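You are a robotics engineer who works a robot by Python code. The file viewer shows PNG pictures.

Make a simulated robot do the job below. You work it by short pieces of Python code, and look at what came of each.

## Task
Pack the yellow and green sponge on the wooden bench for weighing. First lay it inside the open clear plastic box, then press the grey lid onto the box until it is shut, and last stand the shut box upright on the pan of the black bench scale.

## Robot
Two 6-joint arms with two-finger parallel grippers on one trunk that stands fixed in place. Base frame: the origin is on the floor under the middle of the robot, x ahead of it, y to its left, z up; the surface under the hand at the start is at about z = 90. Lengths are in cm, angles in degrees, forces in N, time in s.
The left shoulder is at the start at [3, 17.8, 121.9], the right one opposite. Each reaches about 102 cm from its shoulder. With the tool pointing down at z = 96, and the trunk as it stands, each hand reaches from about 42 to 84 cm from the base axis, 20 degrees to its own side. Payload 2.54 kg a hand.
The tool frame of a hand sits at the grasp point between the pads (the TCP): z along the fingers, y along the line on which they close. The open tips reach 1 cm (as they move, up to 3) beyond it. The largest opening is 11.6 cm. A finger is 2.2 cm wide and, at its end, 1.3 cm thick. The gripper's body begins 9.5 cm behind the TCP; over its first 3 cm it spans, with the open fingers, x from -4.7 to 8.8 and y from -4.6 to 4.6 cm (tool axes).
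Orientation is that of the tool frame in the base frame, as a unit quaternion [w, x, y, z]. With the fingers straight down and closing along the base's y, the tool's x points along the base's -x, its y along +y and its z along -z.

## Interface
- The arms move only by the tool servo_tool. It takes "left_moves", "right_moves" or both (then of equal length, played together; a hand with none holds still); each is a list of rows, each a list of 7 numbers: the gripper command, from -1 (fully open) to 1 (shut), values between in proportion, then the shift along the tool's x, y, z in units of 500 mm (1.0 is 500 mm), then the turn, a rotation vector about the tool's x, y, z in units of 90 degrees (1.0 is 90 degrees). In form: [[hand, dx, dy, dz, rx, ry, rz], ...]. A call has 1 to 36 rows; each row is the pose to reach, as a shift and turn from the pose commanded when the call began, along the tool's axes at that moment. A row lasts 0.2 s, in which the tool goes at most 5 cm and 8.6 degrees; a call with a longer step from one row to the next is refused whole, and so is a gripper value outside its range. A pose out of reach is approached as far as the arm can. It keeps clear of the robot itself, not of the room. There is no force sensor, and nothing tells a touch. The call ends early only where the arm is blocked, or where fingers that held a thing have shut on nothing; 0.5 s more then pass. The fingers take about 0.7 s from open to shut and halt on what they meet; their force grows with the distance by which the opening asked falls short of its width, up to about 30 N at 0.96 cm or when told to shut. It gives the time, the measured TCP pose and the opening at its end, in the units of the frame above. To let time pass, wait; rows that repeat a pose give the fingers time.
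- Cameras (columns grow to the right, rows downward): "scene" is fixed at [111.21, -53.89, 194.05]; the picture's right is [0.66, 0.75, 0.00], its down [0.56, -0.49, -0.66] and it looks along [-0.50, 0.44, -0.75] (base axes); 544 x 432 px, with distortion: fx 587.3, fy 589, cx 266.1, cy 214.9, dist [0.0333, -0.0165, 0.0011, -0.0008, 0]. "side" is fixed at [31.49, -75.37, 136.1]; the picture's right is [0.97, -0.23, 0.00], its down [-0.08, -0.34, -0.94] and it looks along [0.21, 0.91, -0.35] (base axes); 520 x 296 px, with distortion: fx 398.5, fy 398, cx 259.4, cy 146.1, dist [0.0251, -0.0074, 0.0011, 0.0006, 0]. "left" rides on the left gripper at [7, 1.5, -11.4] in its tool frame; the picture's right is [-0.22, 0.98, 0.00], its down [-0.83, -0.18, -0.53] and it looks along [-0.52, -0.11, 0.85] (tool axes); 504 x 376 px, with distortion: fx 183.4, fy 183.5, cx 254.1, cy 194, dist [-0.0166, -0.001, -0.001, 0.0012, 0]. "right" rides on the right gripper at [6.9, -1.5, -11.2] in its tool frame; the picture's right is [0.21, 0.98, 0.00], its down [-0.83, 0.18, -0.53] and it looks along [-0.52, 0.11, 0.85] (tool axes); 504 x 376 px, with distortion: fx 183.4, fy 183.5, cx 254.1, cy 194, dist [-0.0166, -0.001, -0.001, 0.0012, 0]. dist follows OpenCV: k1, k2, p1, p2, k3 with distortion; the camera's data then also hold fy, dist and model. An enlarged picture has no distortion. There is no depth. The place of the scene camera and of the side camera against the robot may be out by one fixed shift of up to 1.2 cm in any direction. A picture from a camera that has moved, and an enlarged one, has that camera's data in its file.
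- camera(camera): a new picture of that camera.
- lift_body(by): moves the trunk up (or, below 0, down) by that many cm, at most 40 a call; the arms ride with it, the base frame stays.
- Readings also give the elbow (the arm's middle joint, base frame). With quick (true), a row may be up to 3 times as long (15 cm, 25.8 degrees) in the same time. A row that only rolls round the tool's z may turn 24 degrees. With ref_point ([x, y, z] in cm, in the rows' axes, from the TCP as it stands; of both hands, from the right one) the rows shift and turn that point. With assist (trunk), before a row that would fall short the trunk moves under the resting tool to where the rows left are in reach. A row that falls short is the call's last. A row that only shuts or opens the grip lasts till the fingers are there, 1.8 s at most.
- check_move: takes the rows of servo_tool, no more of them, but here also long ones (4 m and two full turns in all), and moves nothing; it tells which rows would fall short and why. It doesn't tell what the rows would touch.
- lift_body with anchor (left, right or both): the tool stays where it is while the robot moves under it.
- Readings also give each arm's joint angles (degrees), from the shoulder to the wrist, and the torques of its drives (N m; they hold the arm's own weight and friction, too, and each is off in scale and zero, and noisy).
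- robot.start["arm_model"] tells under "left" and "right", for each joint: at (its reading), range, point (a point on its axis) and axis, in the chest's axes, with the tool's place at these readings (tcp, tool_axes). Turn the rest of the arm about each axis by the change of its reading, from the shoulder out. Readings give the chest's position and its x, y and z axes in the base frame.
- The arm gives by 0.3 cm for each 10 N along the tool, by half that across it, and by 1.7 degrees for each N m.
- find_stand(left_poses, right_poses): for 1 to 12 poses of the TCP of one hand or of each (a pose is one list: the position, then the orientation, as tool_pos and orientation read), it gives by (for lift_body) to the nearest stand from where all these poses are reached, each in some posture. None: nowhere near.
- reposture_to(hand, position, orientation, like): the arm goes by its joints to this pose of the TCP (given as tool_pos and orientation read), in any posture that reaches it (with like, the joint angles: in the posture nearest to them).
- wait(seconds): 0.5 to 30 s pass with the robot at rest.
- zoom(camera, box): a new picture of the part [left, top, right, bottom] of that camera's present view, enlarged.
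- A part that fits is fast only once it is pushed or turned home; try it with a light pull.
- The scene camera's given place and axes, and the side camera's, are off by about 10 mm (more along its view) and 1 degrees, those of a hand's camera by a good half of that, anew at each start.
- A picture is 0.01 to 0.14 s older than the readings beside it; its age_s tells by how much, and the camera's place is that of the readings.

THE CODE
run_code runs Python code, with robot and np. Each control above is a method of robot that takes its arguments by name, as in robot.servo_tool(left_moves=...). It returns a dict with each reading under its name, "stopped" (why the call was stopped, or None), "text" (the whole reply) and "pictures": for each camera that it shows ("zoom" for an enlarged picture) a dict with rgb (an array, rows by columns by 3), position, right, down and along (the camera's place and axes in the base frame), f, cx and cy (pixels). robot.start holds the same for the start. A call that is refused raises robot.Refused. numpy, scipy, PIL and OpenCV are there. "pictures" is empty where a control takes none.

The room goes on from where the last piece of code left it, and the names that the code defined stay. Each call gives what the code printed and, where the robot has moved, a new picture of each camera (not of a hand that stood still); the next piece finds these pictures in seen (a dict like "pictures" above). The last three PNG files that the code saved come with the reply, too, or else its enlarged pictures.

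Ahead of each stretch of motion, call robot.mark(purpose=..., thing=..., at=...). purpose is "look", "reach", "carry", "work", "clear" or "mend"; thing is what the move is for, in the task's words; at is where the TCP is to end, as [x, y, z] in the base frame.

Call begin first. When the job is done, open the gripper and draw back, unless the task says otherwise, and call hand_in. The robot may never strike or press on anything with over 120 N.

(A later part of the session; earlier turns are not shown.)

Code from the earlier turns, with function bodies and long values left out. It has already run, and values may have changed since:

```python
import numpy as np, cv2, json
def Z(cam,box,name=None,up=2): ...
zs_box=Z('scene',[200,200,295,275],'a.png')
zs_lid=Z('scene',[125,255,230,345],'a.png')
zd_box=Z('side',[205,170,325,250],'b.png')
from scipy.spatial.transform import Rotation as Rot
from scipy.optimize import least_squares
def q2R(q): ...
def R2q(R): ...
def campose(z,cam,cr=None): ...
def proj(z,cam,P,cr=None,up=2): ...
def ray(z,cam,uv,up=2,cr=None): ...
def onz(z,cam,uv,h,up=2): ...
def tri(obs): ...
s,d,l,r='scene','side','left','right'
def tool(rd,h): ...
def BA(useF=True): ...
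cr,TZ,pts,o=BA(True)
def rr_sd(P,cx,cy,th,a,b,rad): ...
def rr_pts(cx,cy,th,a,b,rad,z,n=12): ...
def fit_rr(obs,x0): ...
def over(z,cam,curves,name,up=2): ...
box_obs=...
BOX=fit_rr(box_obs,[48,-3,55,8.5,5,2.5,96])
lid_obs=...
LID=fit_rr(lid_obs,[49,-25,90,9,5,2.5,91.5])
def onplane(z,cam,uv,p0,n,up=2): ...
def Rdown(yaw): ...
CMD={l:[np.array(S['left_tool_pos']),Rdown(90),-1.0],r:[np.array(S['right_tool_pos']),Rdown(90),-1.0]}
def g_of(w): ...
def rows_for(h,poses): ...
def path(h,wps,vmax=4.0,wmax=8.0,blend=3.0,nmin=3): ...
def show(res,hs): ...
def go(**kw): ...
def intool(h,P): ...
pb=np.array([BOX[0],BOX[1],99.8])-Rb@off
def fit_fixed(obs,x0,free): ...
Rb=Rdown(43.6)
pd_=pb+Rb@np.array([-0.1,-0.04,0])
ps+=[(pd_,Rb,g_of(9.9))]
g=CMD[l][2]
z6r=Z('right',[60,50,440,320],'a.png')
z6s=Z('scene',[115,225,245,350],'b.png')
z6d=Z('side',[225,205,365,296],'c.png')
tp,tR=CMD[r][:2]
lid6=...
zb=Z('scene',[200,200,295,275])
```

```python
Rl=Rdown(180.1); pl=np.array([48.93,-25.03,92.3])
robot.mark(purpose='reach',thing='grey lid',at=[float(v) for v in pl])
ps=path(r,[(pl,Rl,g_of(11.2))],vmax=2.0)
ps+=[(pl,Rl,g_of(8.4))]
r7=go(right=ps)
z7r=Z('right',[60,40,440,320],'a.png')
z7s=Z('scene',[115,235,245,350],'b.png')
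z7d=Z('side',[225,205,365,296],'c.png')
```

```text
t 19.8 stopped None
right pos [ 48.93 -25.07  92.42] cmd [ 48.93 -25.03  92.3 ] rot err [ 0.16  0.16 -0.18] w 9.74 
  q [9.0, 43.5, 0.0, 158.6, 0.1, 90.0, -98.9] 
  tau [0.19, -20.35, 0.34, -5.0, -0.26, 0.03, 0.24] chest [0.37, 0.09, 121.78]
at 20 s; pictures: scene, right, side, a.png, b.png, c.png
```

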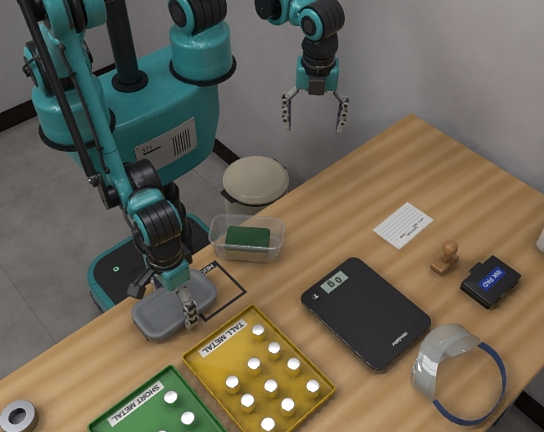

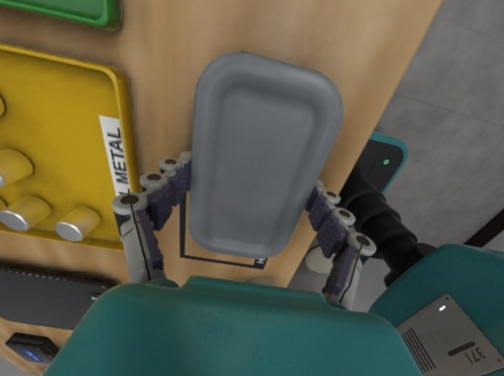

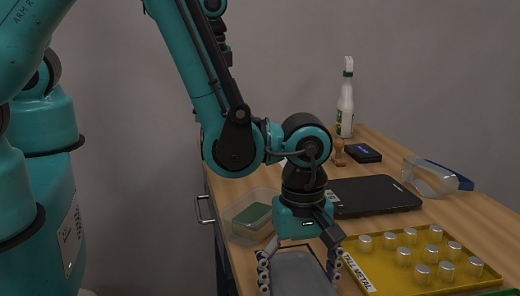

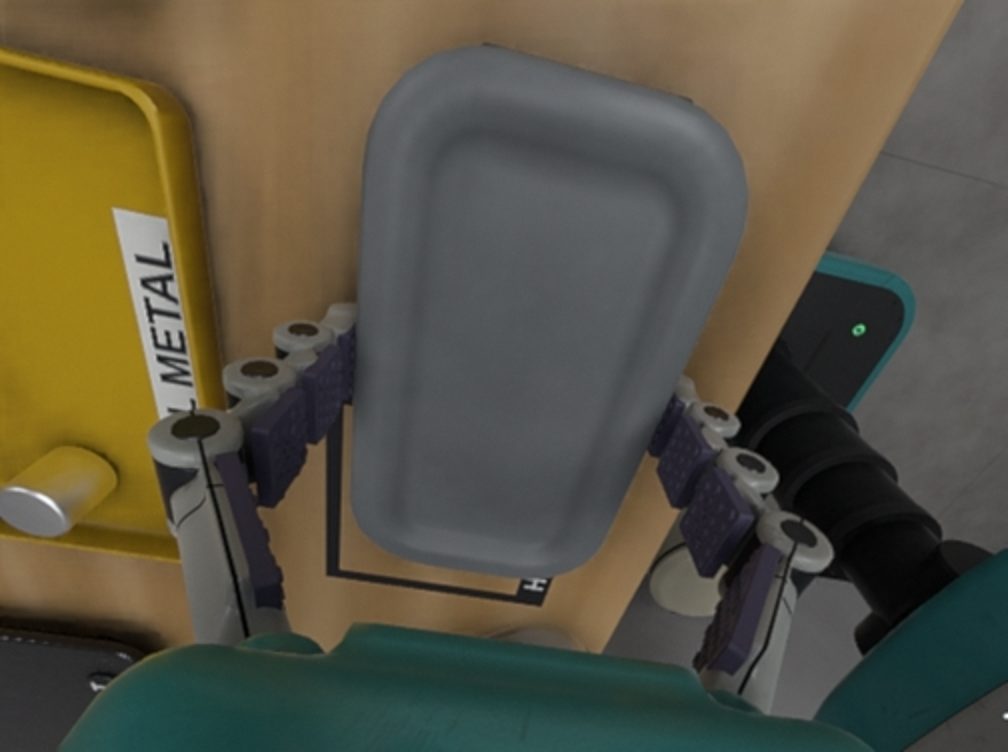

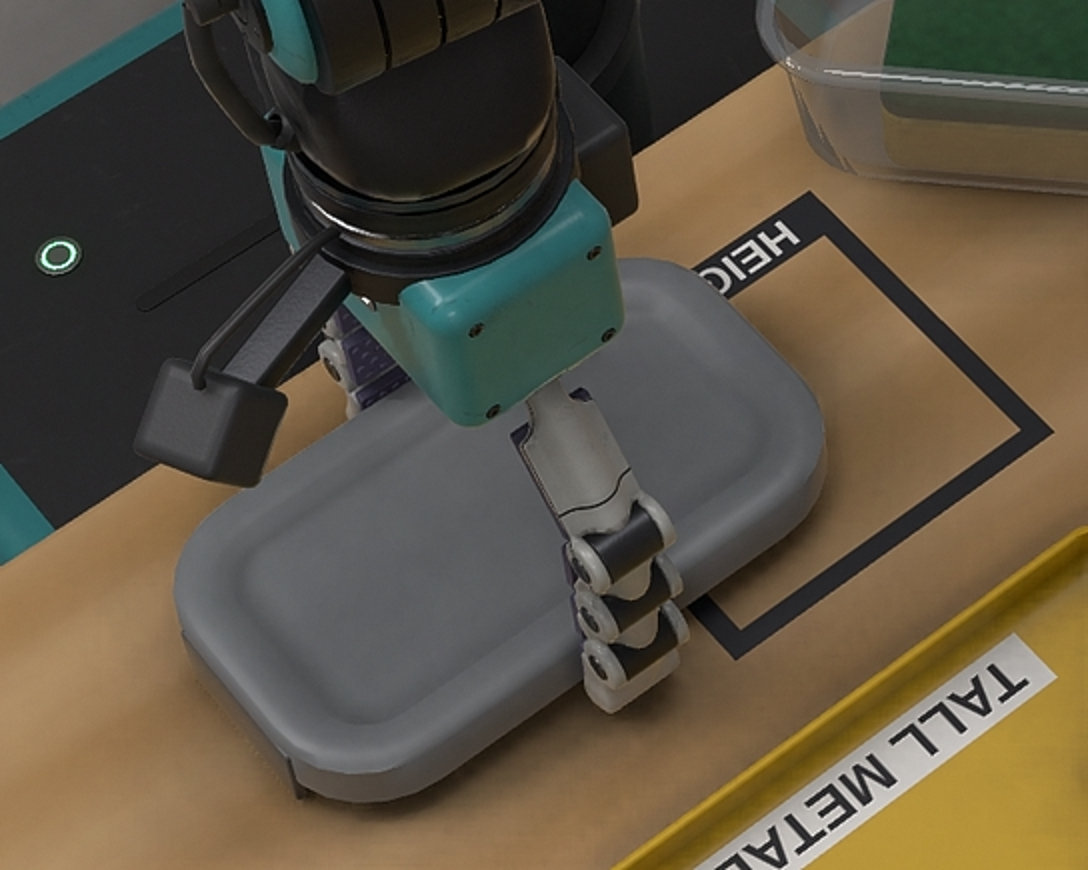

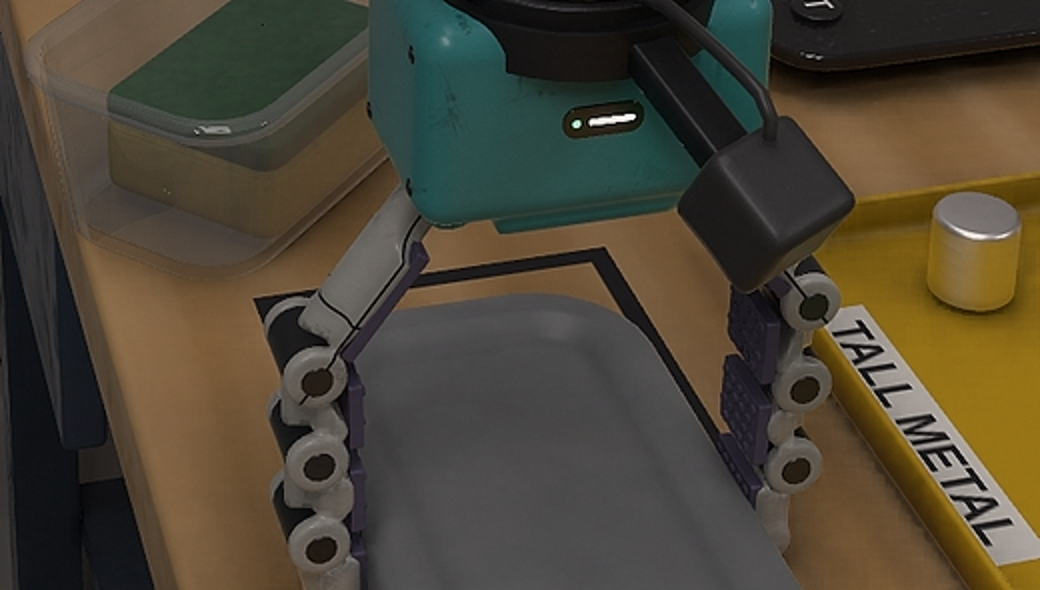

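```python
g=CMD[r][2]
offl=intool(r,[LID[0],LID[1],92.3]); print(offl)
Rk=Rdown(43.6+90.05)
pk=np.array([BOX[0],BOX[1],99.0])-Rk@offl
robot.mark(purpose='carry',thing='grey lid',at=[float(pk[0]),float(pk[1]),96.5])
r8=go(right=path(r,[(pl+[0,1.5,9.0],Rdown(172),g),(pk+[0,0,2.3],Rk,g),(pk,Rk,g)],blend=3.0))
z8r=Z('right',[60,40,440,320])
z8l=Z('left',[160,180,290,280],'a.png')
z8s=Z('scene',[195,185,300,275],'b.png')
z8d=Z('side',[200,165,315,250],'c.png')
```

```text
[-0.06089913 -0.05501661  0.        ]
t 22.5 stopped None
right pos [46.7  -4.1  98.93] cmd [46.51 -4.04 99.  ] rot err [-0.09  0.21 -0.07] w 9.74 
  q [-17.5, 32.2, 0.0, 149.4, 0.0, 90.1, -26.1] 
  tau [0.04, -18.14, 0.42, -6.57, -0.3, 0.12, 0.27] chest [0.39, 0.05, 121.77]
at 22 s; pictures: scene, right, side, a.png, b.png, c.png
```

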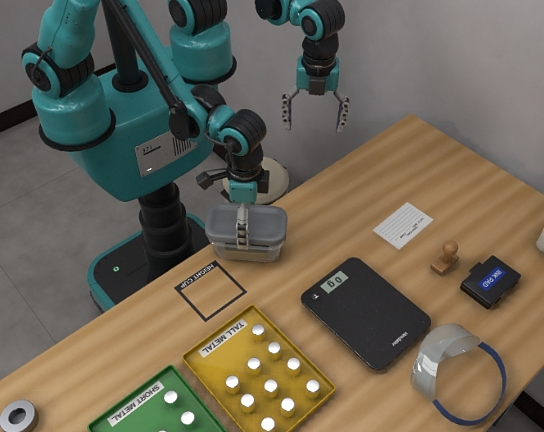

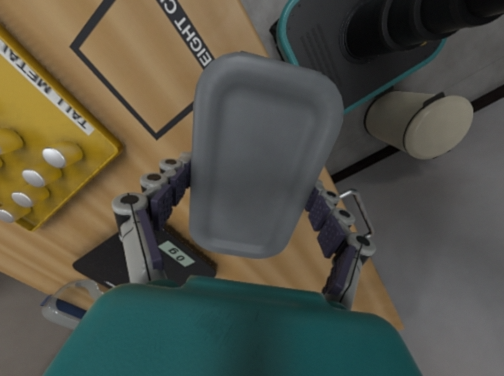

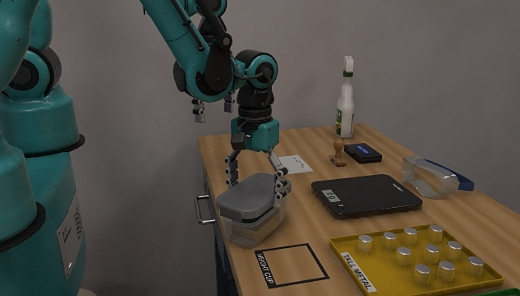

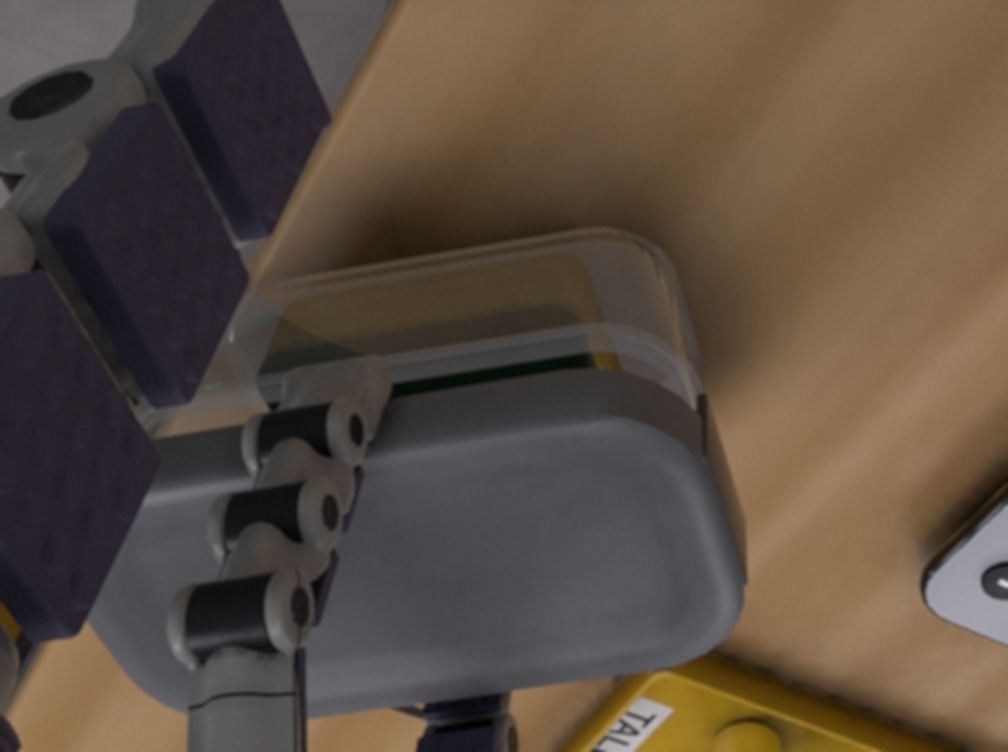

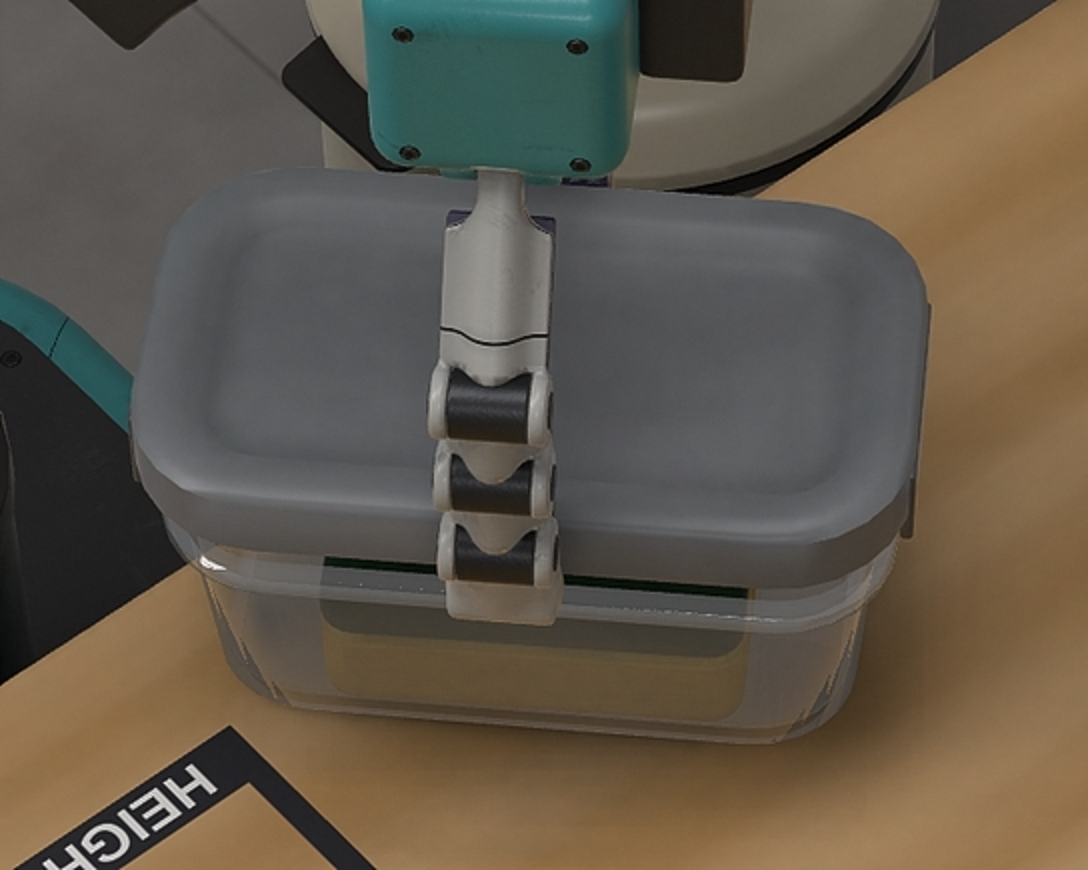

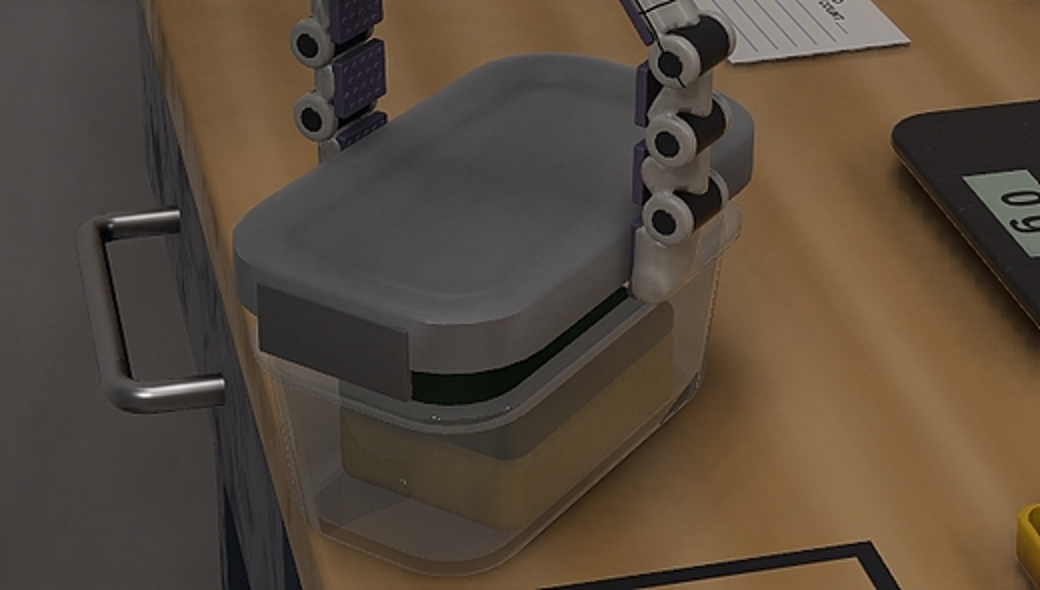

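```python
lo=[(z8s,s,[(132,410),(146,320),(163,240),(190,202),(240,175),(300,167),(420,175),(680,195),(830,207),(880,226),(915,262),(926,300),(908,478),(870,522),(815,545),(205,500),(160,475)]),
(z8d,d,[(233,235),(250,208),(300,175),(420,103),(480,65),(540,53),(590,58),(735,100),(753,122),(500,320),(450,326),(410,322),(245,262)])]
L8=fit_fixed(lo,[46.6,-4,43.6,8.47,4.87,3.1,98.9],[0,1,2,3,4,5,6])
L8f=fit_fixed(lo,[46.6,-4,43.6,8.47,4.87,3.1,98.9],[0,1,2,6])
# rim with thickness: far silhouette = top, near silhouette = bottom
from shapely.geometry import MultiPoint
```

```text
[46.54 -4.17 43.46  8.39  4.92  2.94 98.78] rms 0.069
[46.53 -4.15 43.59  8.47  4.87  3.1  98.77] rms 0.082
Traceback (most recent call last):
  File "code21", line 7, in <module>
    from shapely.geometry import MultiPoint
ModuleNotFoundError: No module named 'shapely'
at 22 s; pictures: none, as the robot has not moved
```

```python
from scipy.spatial import ConvexHull
def sil_res(z,cam,P,uvs):
    H=ConvexHull(proj(z,cam,P)); uvs=np.array(uvs,float)
    return (uvs@H.equations[:,:2].T+H.equations[:,2]).max(1)/(2*z['f'])*np.linalg.norm(P.mean(0)-z['position'])
bot_obs=[(zs_box,s,[(200,651),(245,671),(400,684),(600,698),(800,713),(860,702)]),(zd_box,d,[(270,540),(320,558),(380,573),(430,565),(480,528),(560,463),(620,413)])]
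def boxres(x):
    rim=np.vstack([rr_pts(*x[:6],x[6],n=20),rr_pts(*x[:6],x[6]-x[7],n=20)])
    bot=rr_pts(*x[:3],x[3]-x[8],x[4]-x[8],x[9],TZ,n=20)
    return np.concatenate([sil_res(z,c,rim,u) for z,c,u in (box_obs[0],box_obs[3])]+[0.4*sil_res(z,c,rim,u) for z,c,u in (box_obs[1],box_obs[2])]+[0.7*sil_res(z,c,bot,u) for z,c,u in bot_obs])
o=least_squares(boxres,[46.6,-4.04,43.6,8.1,4.55,2.8,95.6,0.3,1.1,2]); BX=o.x; print(BX.round(2),np.sqrt((o.fun**2).mean()))
lsil=[(z8s,s,[(132,410),(146,320),(163,240),(190,202),(240,175),(300,167),(420,175),(680,195),(830,207),(880,226),(915,262),(860,570),(810,587),(700,583),(600,576),(400,561),(300,553),(215,543),(170,520)]),
(z8d,d,[(233,235),(250,208),(300,175),(420,103),(480,65),(540,53),(590,58),(735,100),(753,122),(752,165),(600,305),(540,353),(500,370),(450,374),(237,285)])]
def lidP(x): return np.vstack([rr_pts(*x[:6],x[6],n=20),rr_pts(*x[:6],x[6]-x[7],n=20),rr_pts(*x[:3],x[3]-.35,x[4]-.35,x[5]-.35,x[6]+x[8],n=20)])
crease=[(z8s,s,[(870,522),(815,545),(205,500),(160,475)]),(z8d,d,[(500,320),(450,326),(410,322),(245,262)])]
def lidres(x):
    return np.concatenate([sil_res(z,c,lidP(x),u) for z,c,u in lsil]+[sil_res(z,c,rr_pts(*x[:7],n=20),u) for z,c,u in crease])
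o=least_squares(lidres,[46.55,-4.1,43.6,8.47,4.87,3.1,98.8,1.5,0.3]); LX=o.x; print(LX.round(2),np.sqrt((o.fun**2).mean()))
for z,c,n in((z8l,l,'a.png'),(z8s,s,'b.png'),(z8d,d,'c.png')):
    over(z,c,[rr_pts(*BX[:6],BX[6]-BX[7]),rr_pts(*LX[:7]),rr_pts(*LX[:6],LX[6]-LX[7])],n)
```

```text
[46.59 -4.03 43.3   8.06  4.49  2.62 95.59  0.34  1.12  1.84] 0.03594997323353558
[46.54 -4.16 43.6   8.41  4.89  2.97 98.77  1.47  0.18] 0.051065660274730015
at 22 s; pictures: a.png, b.png, c.png
```

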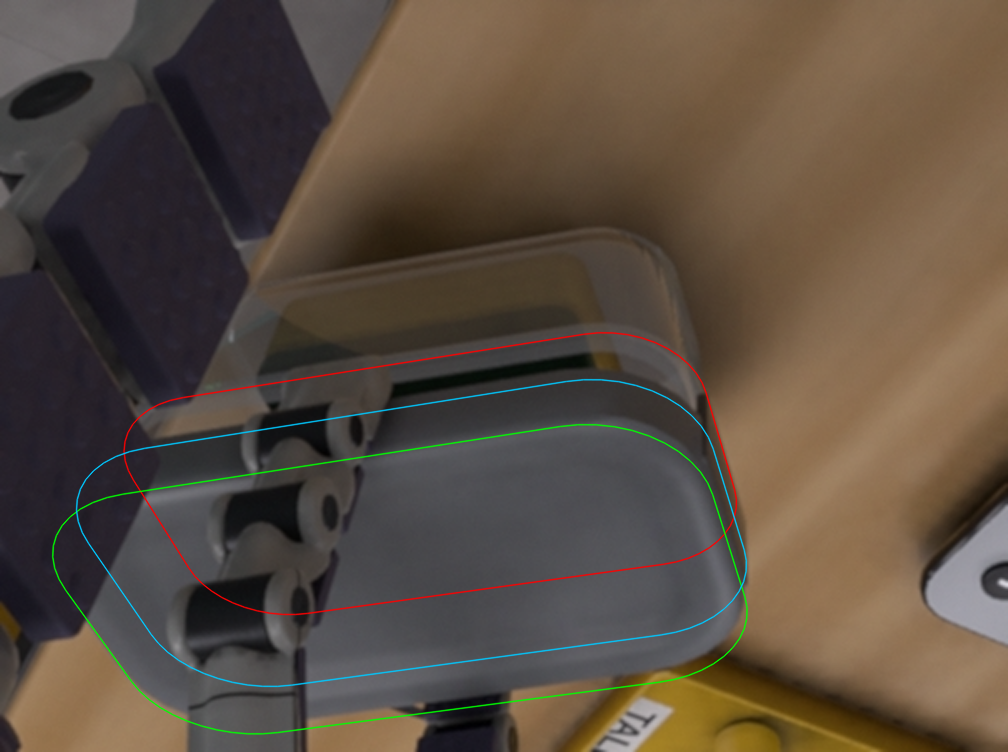

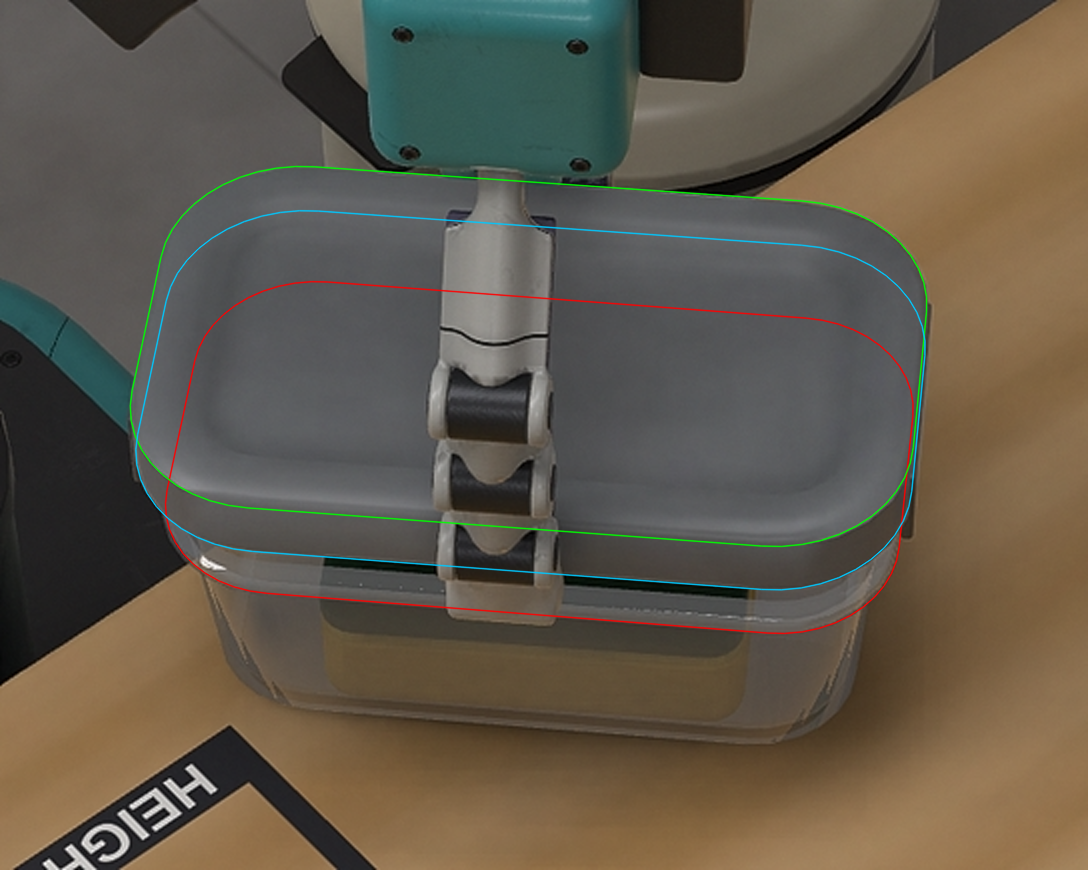

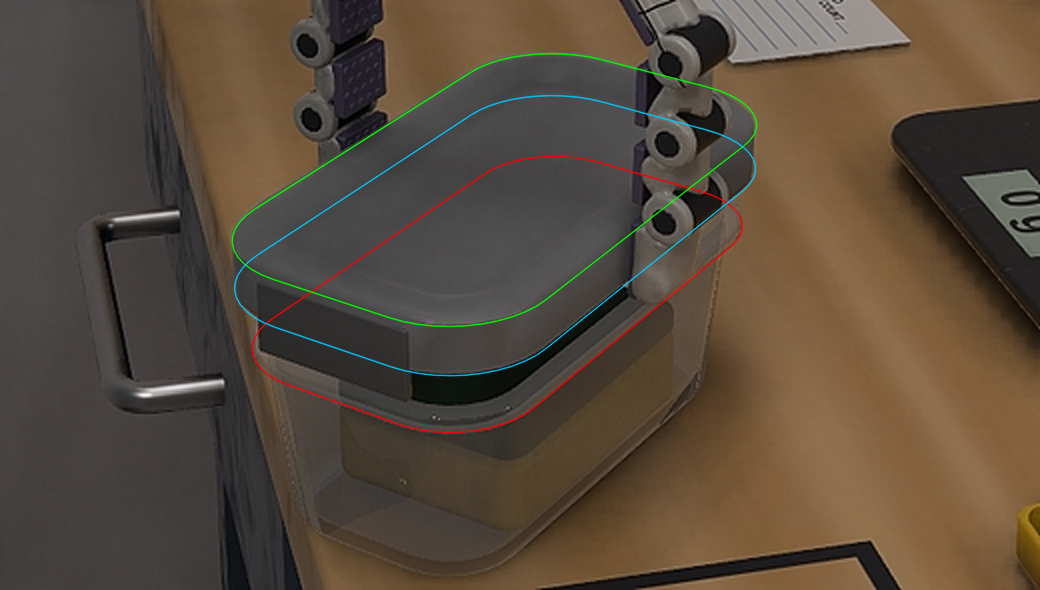

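```python
Rk=Rdown(43.6+90.05-0.25)
pk2=pk+np.array([0.05,0.13,0]); 
def at(z): return np.array([pk2[0],pk2[1],z])
robot.mark(purpose='carry',thing='grey lid',at=[float(v) for v in at(96.2)])
r9=go(right=[(at(z),Rk,g) for z in (98.6,98.0,97.4,96.9,96.5,96.2)])
z9r=Z('right',[60,40,440,320],'a.png')
z9s=Z('scene',[195,185,300,275],'b.png')
z9d=Z('side',[200,165,315,250],'c.png')
```

```text
t 24.3 stopped None
right pos [46.5  -3.81 96.46] cmd [46.56 -3.91 96.2 ] rot err [-0.72 -0.04  0.14] w 9.75 
  q [-18.1, 36.1, 0.0, 153.2, -0.6, 90.0, -25.5] 
  tau [-0.55, -16.3, 0.37, -5.13, 0.16, -0.64, 0.28] chest [0.24, 0.13, 121.65]
at 24 s; pictures: scene, right, side, a.png, b.png, c.png
```

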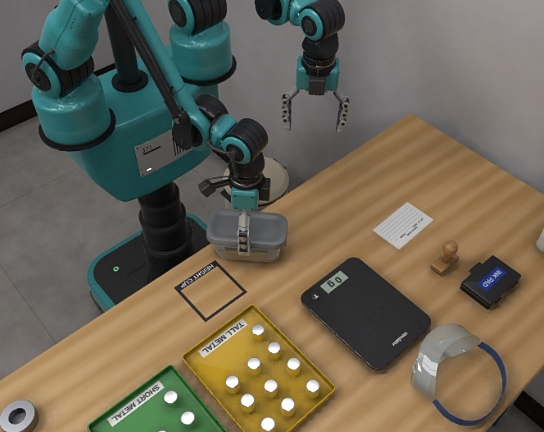

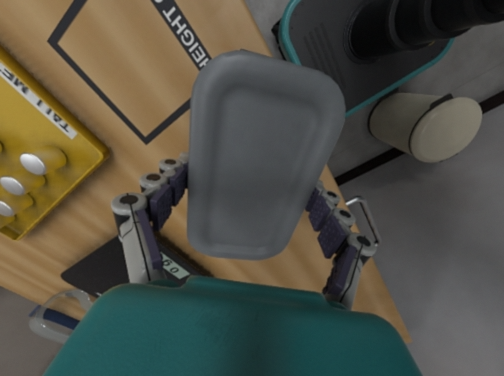

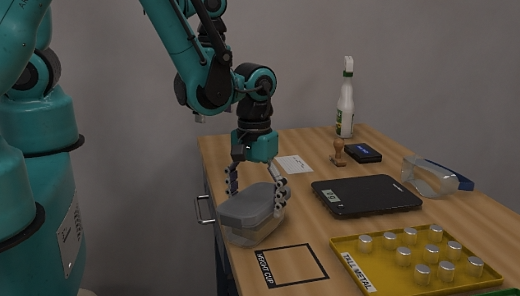

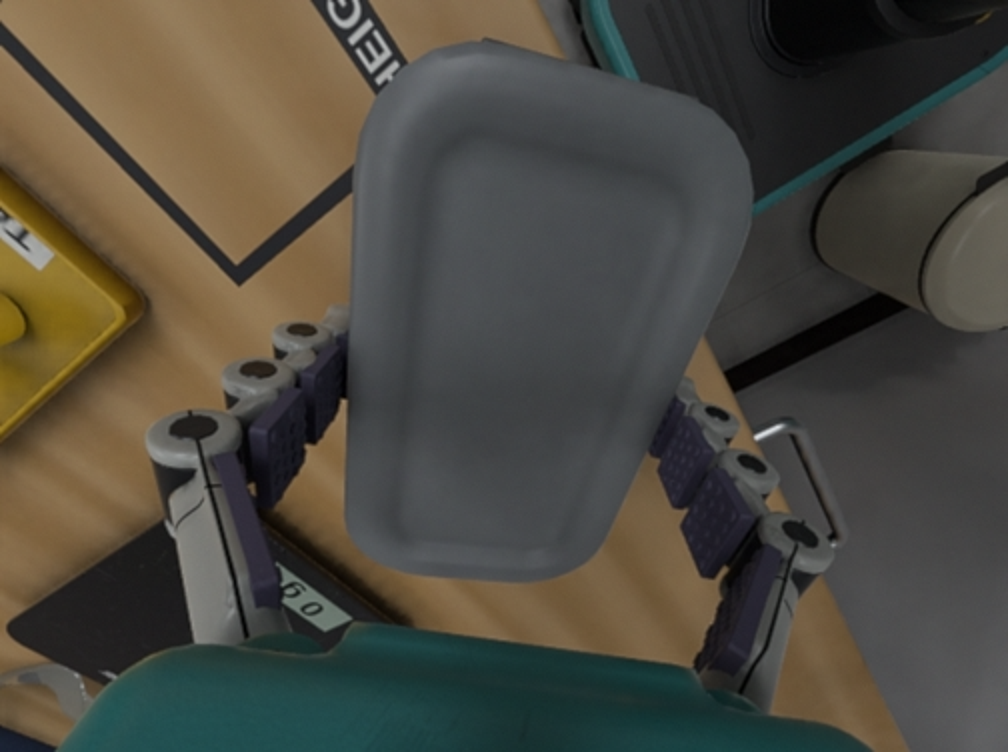

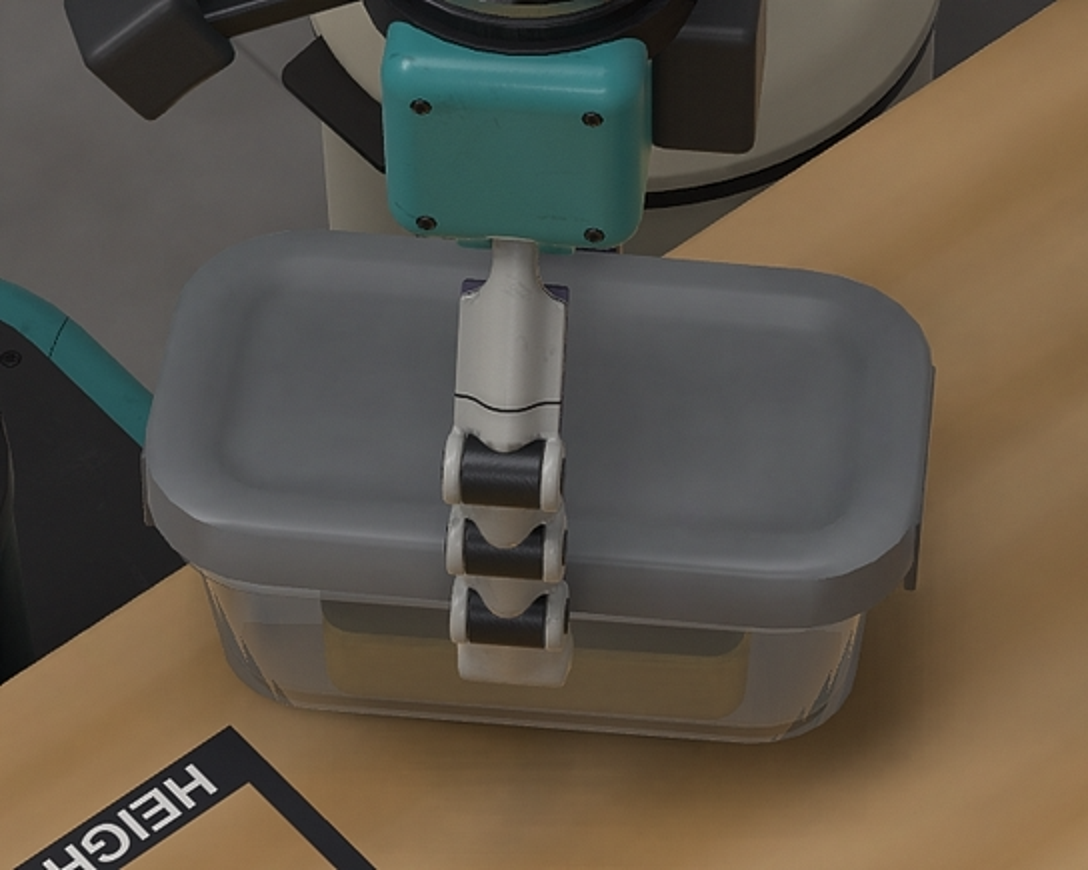

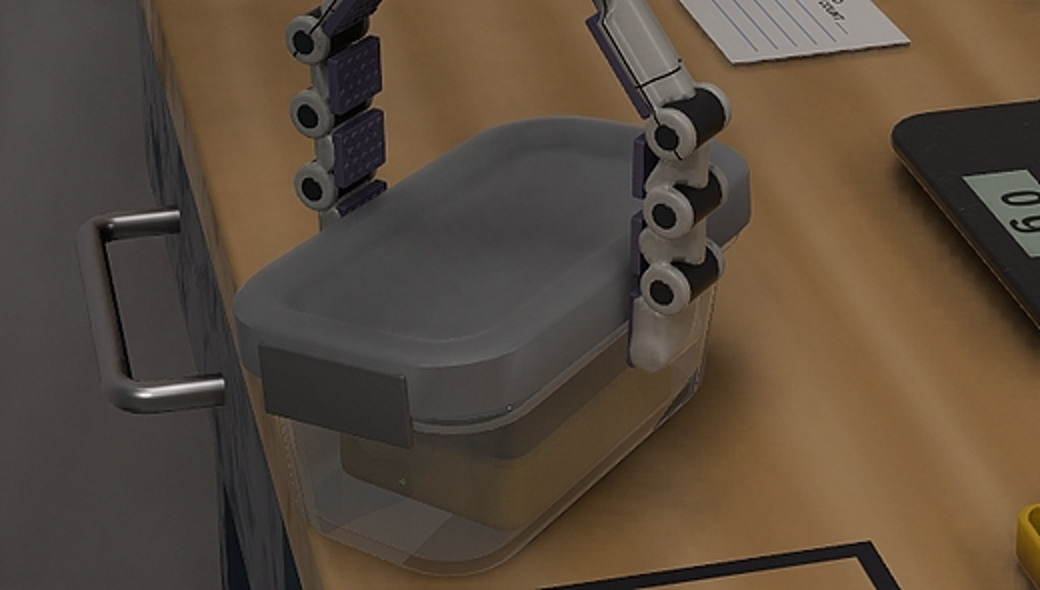

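```python
def lid_local(sh=LX):
    a=rr_pts(0,0,0,*sh[3:6],0,n=20); b=rr_pts(0,0,0,*sh[3:6],-sh[7],n=20); c=rr_pts(0,0,0,sh[3]-.35,sh[4]-.35,sh[5]-.35,sh[8],n=20)
    return a,b,c
Rbox=Rot.from_euler('z',BX[2],degrees=True).as_matrix(); Cbox=np.array([BX[0],BX[1],0])
def place(P,x): return (P@Rot.from_rotvec(np.radians(x[3:6])).as_matrix().T+x[:3])@Rbox.T+Cbox
def fit_lid(sil,cre,z0):
    a,b,c=lid_local(); allp=np.vstack([a,b,c])
    def res(x): return np.concatenate([sil_res(z,cm,place(allp,x),u) for z,cm,u in sil]+[sil_res(z,cm,place(a,x),u) for z,cm,u in cre])
    o=least_squares(res,[0,0,z0,0,0,0]); print('u,v,z,ru,rv,rz',o.x.round(2),np.sqrt((o.fun**2).mean()).round(3)); return o.x
x8=fit_lid(lsil,crease,98.8)
sil9=[(z9s,s,[(146,440),(160,370),(176,300),(200,265),(245,238),(300,230),(400,237),(680,258),(820,270),(880,289),(918,322),(931,360),(870,608),(820,628),(700,621),(600,610),(400,592),(300,582),(228,573),(180,550)]),
(z9d,d,[(235,305),(252,275),(300,243),(420,168),(490,128),(550,117),(600,121),(735,150),(750,175),(750,215),(600,343),(545,396),(500,416),(450,420),(240,355)])]
cre9=[(z9s,s,[(880,556),(825,579),(220,527),(172,502)]),(z9d,d,[(500,360),(450,367),(410,366),(247,327)])]
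x9=fit_lid(sil9,cre9,96.6)
z9l=Z('left',[160,180,290,280])
a,b,c=lid_local()
for z,cm,n in((z9l,l,'a.png'),(z9s,s,'b.png'),(z9d,d,'c.png')):
    over(z,cm,[rr_pts(*BX[:6],BX[6]-BX[7]),place(a,x9),place(b,x9)],n)
```

```text
u,v,z,ru,rv,rz [-1.100e-01 -5.000e-02  9.876e+01  5.500e-01  5.100e-01  7.000e-01] 0.039
u,v,z,ru,rv,rz [ 5.000e-02  2.200e-01  9.684e+01 -5.340e+00  1.190e+00  6.500e-01] 0.068
at 24 s; pictures: a.png, b.png, c.png
```

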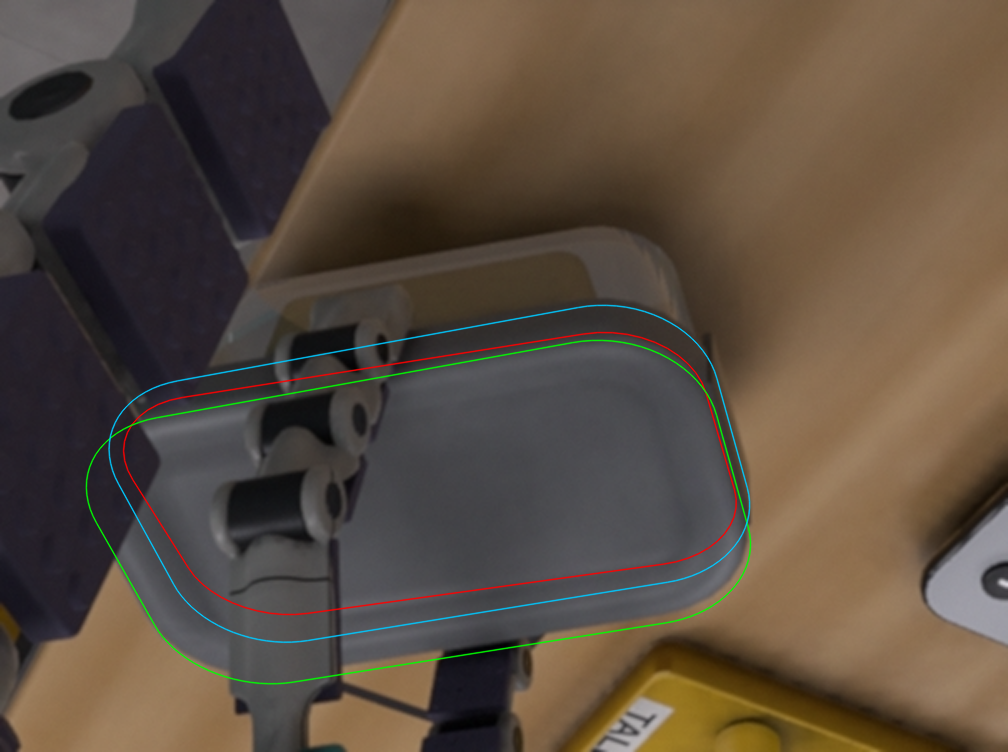

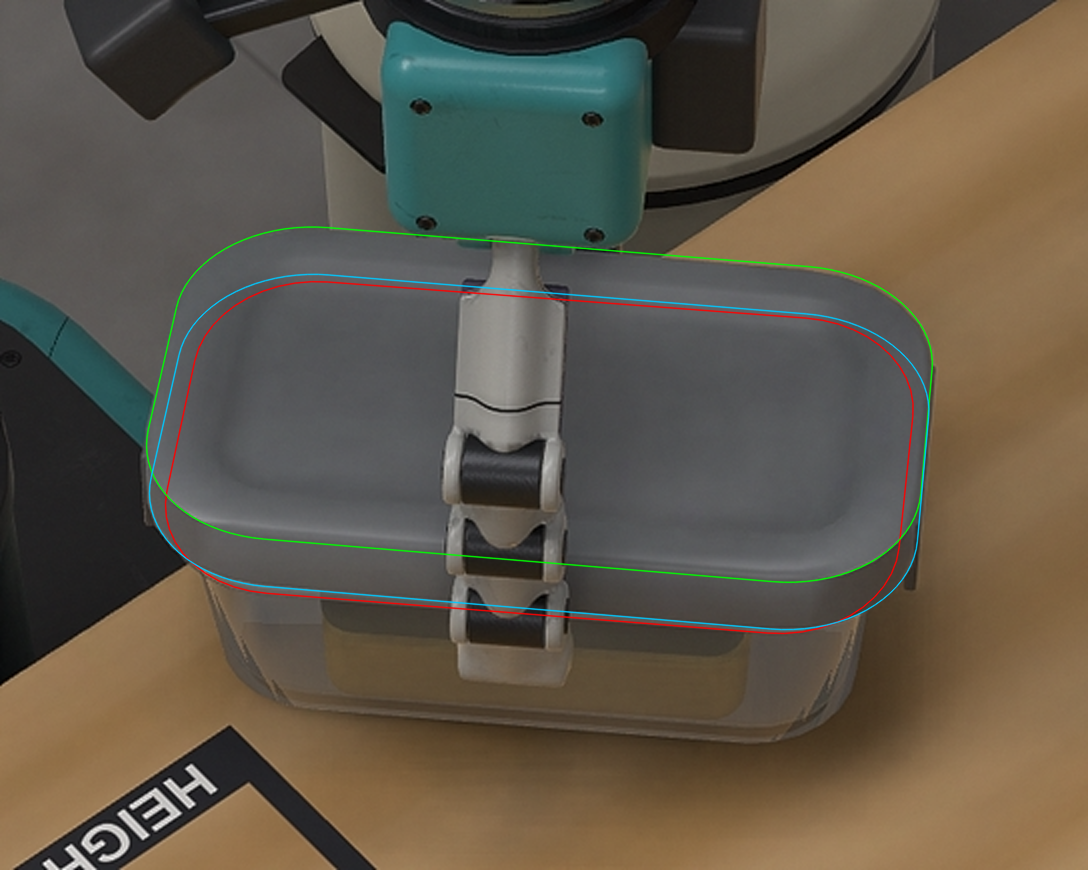

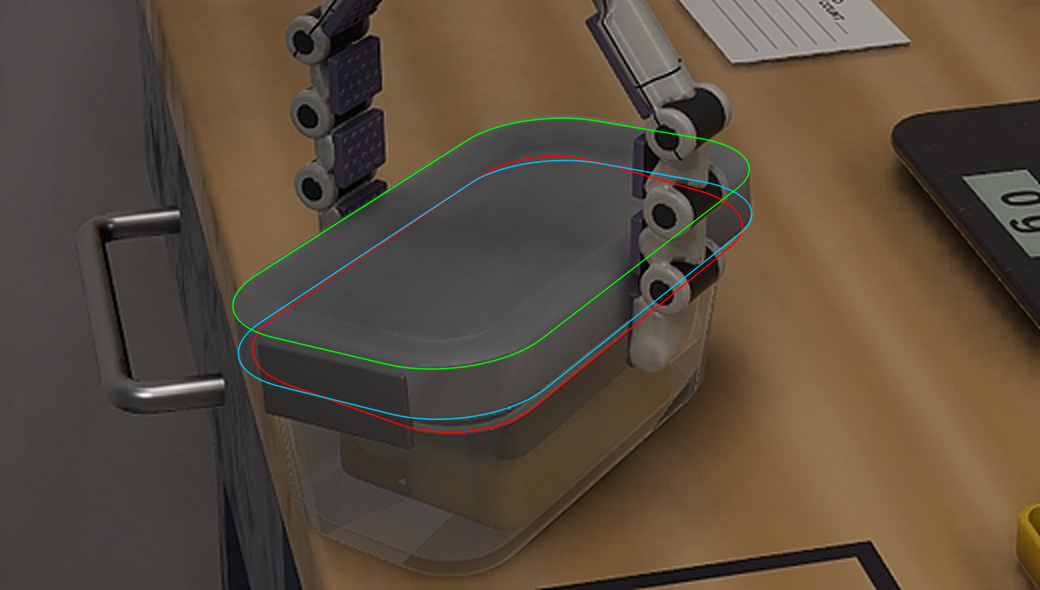

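```python
U,V=Rbox[:,0],Rbox[:,1]
sh=-0.1*U-0.35*V
robot.mark(purpose='mend',thing='grey lid',at=[float(v) for v in at(95.8)+sh])
r10=go(right=[(at(96.55),Rk,g),(at(96.75)+0.3*sh,Rk,g),(at(96.75)+sh,Rk,g),(at(96.5)+sh,Rk,g),(at(96.15)+sh,Rk,g),(at(95.8)+sh,Rk,g)])
z10r=Z('right',[60,40,440,320],'a.png')
z10s=Z('scene',[195,185,300,275],'b.png')
z10d=Z('side',[200,165,315,250],'c.png')
```

```text
t 25.8 stopped None
right pos [46.58 -4.   96.21] cmd [46.72 -4.24 95.8 ] rot err [0.7  0.4  0.29] w 9.75 
  q [-17.0, 36.8, 0.0, 153.8, 0.9, 90.1, -26.7] 
  tau [1.14, -17.04, 0.32, -5.2, -1.1, 0.1, 0.27] chest [0.24, 0.16, 121.67]
at 26 s; pictures: scene, right, side, a.png, b.png, c.png
```

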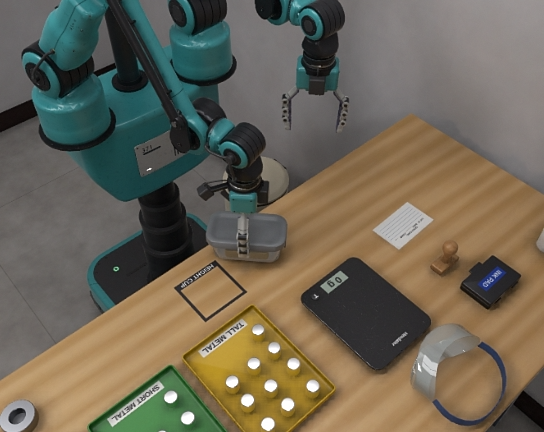

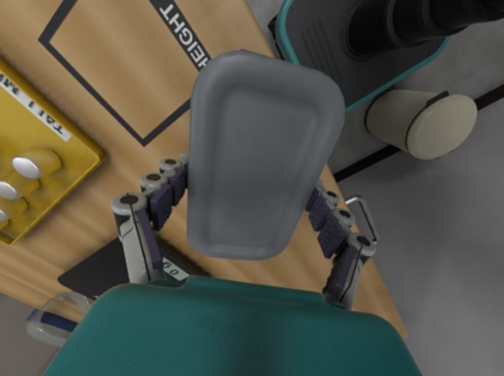

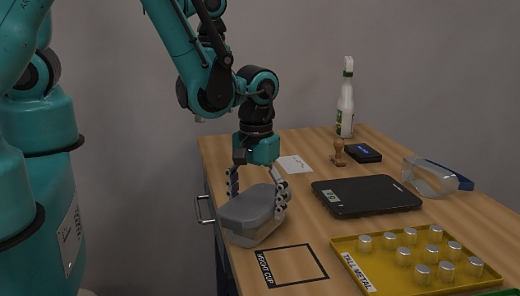

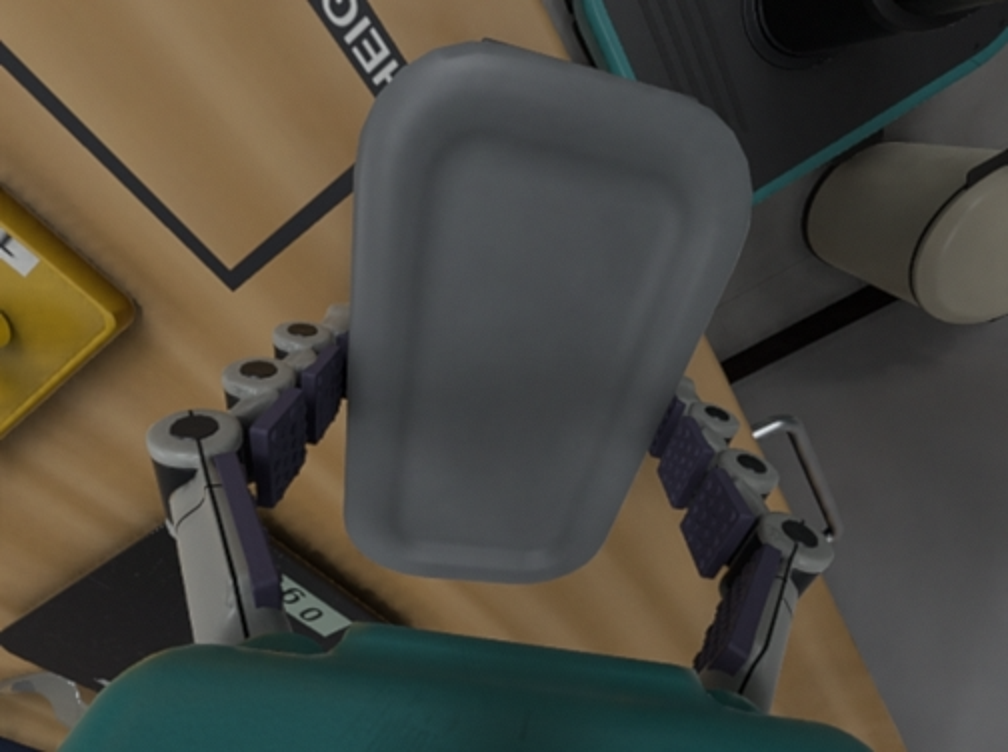

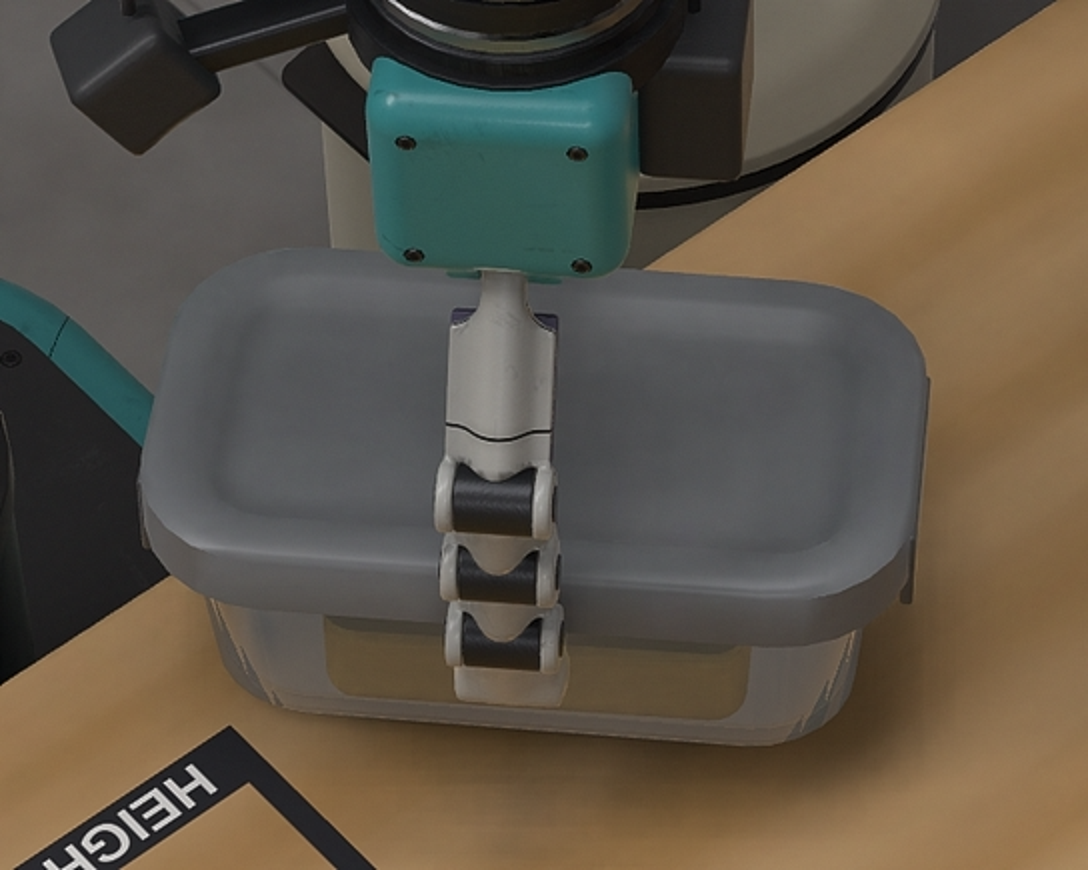

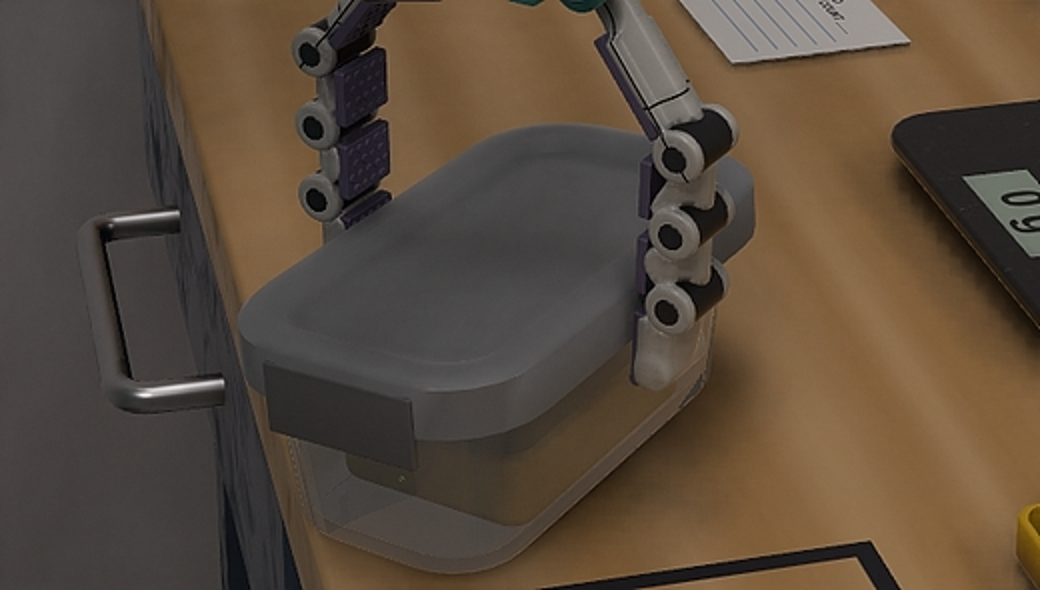

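```python
sil10=[(z10s,s,[(141,465),(156,390),(172,320),(196,283),(240,256),(300,248),(370,252),(680,271),(820,283),(880,302),(914,335),(926,372),(865,625),(815,645),(700,639),(600,630),(400,615),(300,607),(222,598),(178,574)]),
(z10d,d,[(239,320),(256,290),(310,251),(420,180),(495,135),(560,123),(605,128),(740,160),(755,185),(754,225),(600,365),(548,415),(500,436),(450,440),(244,368)])]
cre10=[(z10s,s,[(875,573),(820,597),(212,552),(167,526)]),(z10d,d,[(505,383),(455,390),(415,388),(252,345)])]
x10=fit_lid(sil10,cre10,96.4)
sh2=-0.02*U-0.22*V
robot.mark(purpose='work',thing='grey lid',at=[float(v) for v in at(94.7)+sh2])
r11=go(right=[(at(95.6)+(sh+sh2)/2,Rk,g),(at(95.35)+sh2,Rk,g),(at(95.1)+sh2,Rk,g),(at(94.9)+sh2,Rk,g),(at(94.7)+sh2,Rk,g)])
z11r=Z('right',[60,40,440,320],'a.png')
z11s=Z('scene',[195,185,300,275],'b.png')
z11d=Z('side',[200,165,315,250],'c.png')
```

```text
u,v,z,ru,rv,rz [-5.000e-02 -2.000e-02  9.651e+01 -4.250e+00  2.000e-01  5.800e-01] 0.053
t 27.0 stopped None
right pos [46.72 -4.16 95.65] cmd [46.69 -4.09 94.7 ] rot err [-0.11 -0.04  0.14] w 9.68 
  q [-17.4, 38.0, 0.0, 154.7, 0.0, 90.0, -26.1] 
  tau [-1.97, -14.04, 0.39, -1.93, 0.41, 0.2, 0.31] chest [0.31, 0.04, 121.64]
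at 27 s; pictures: scene, right, side, a.png, b.png, c.png
```

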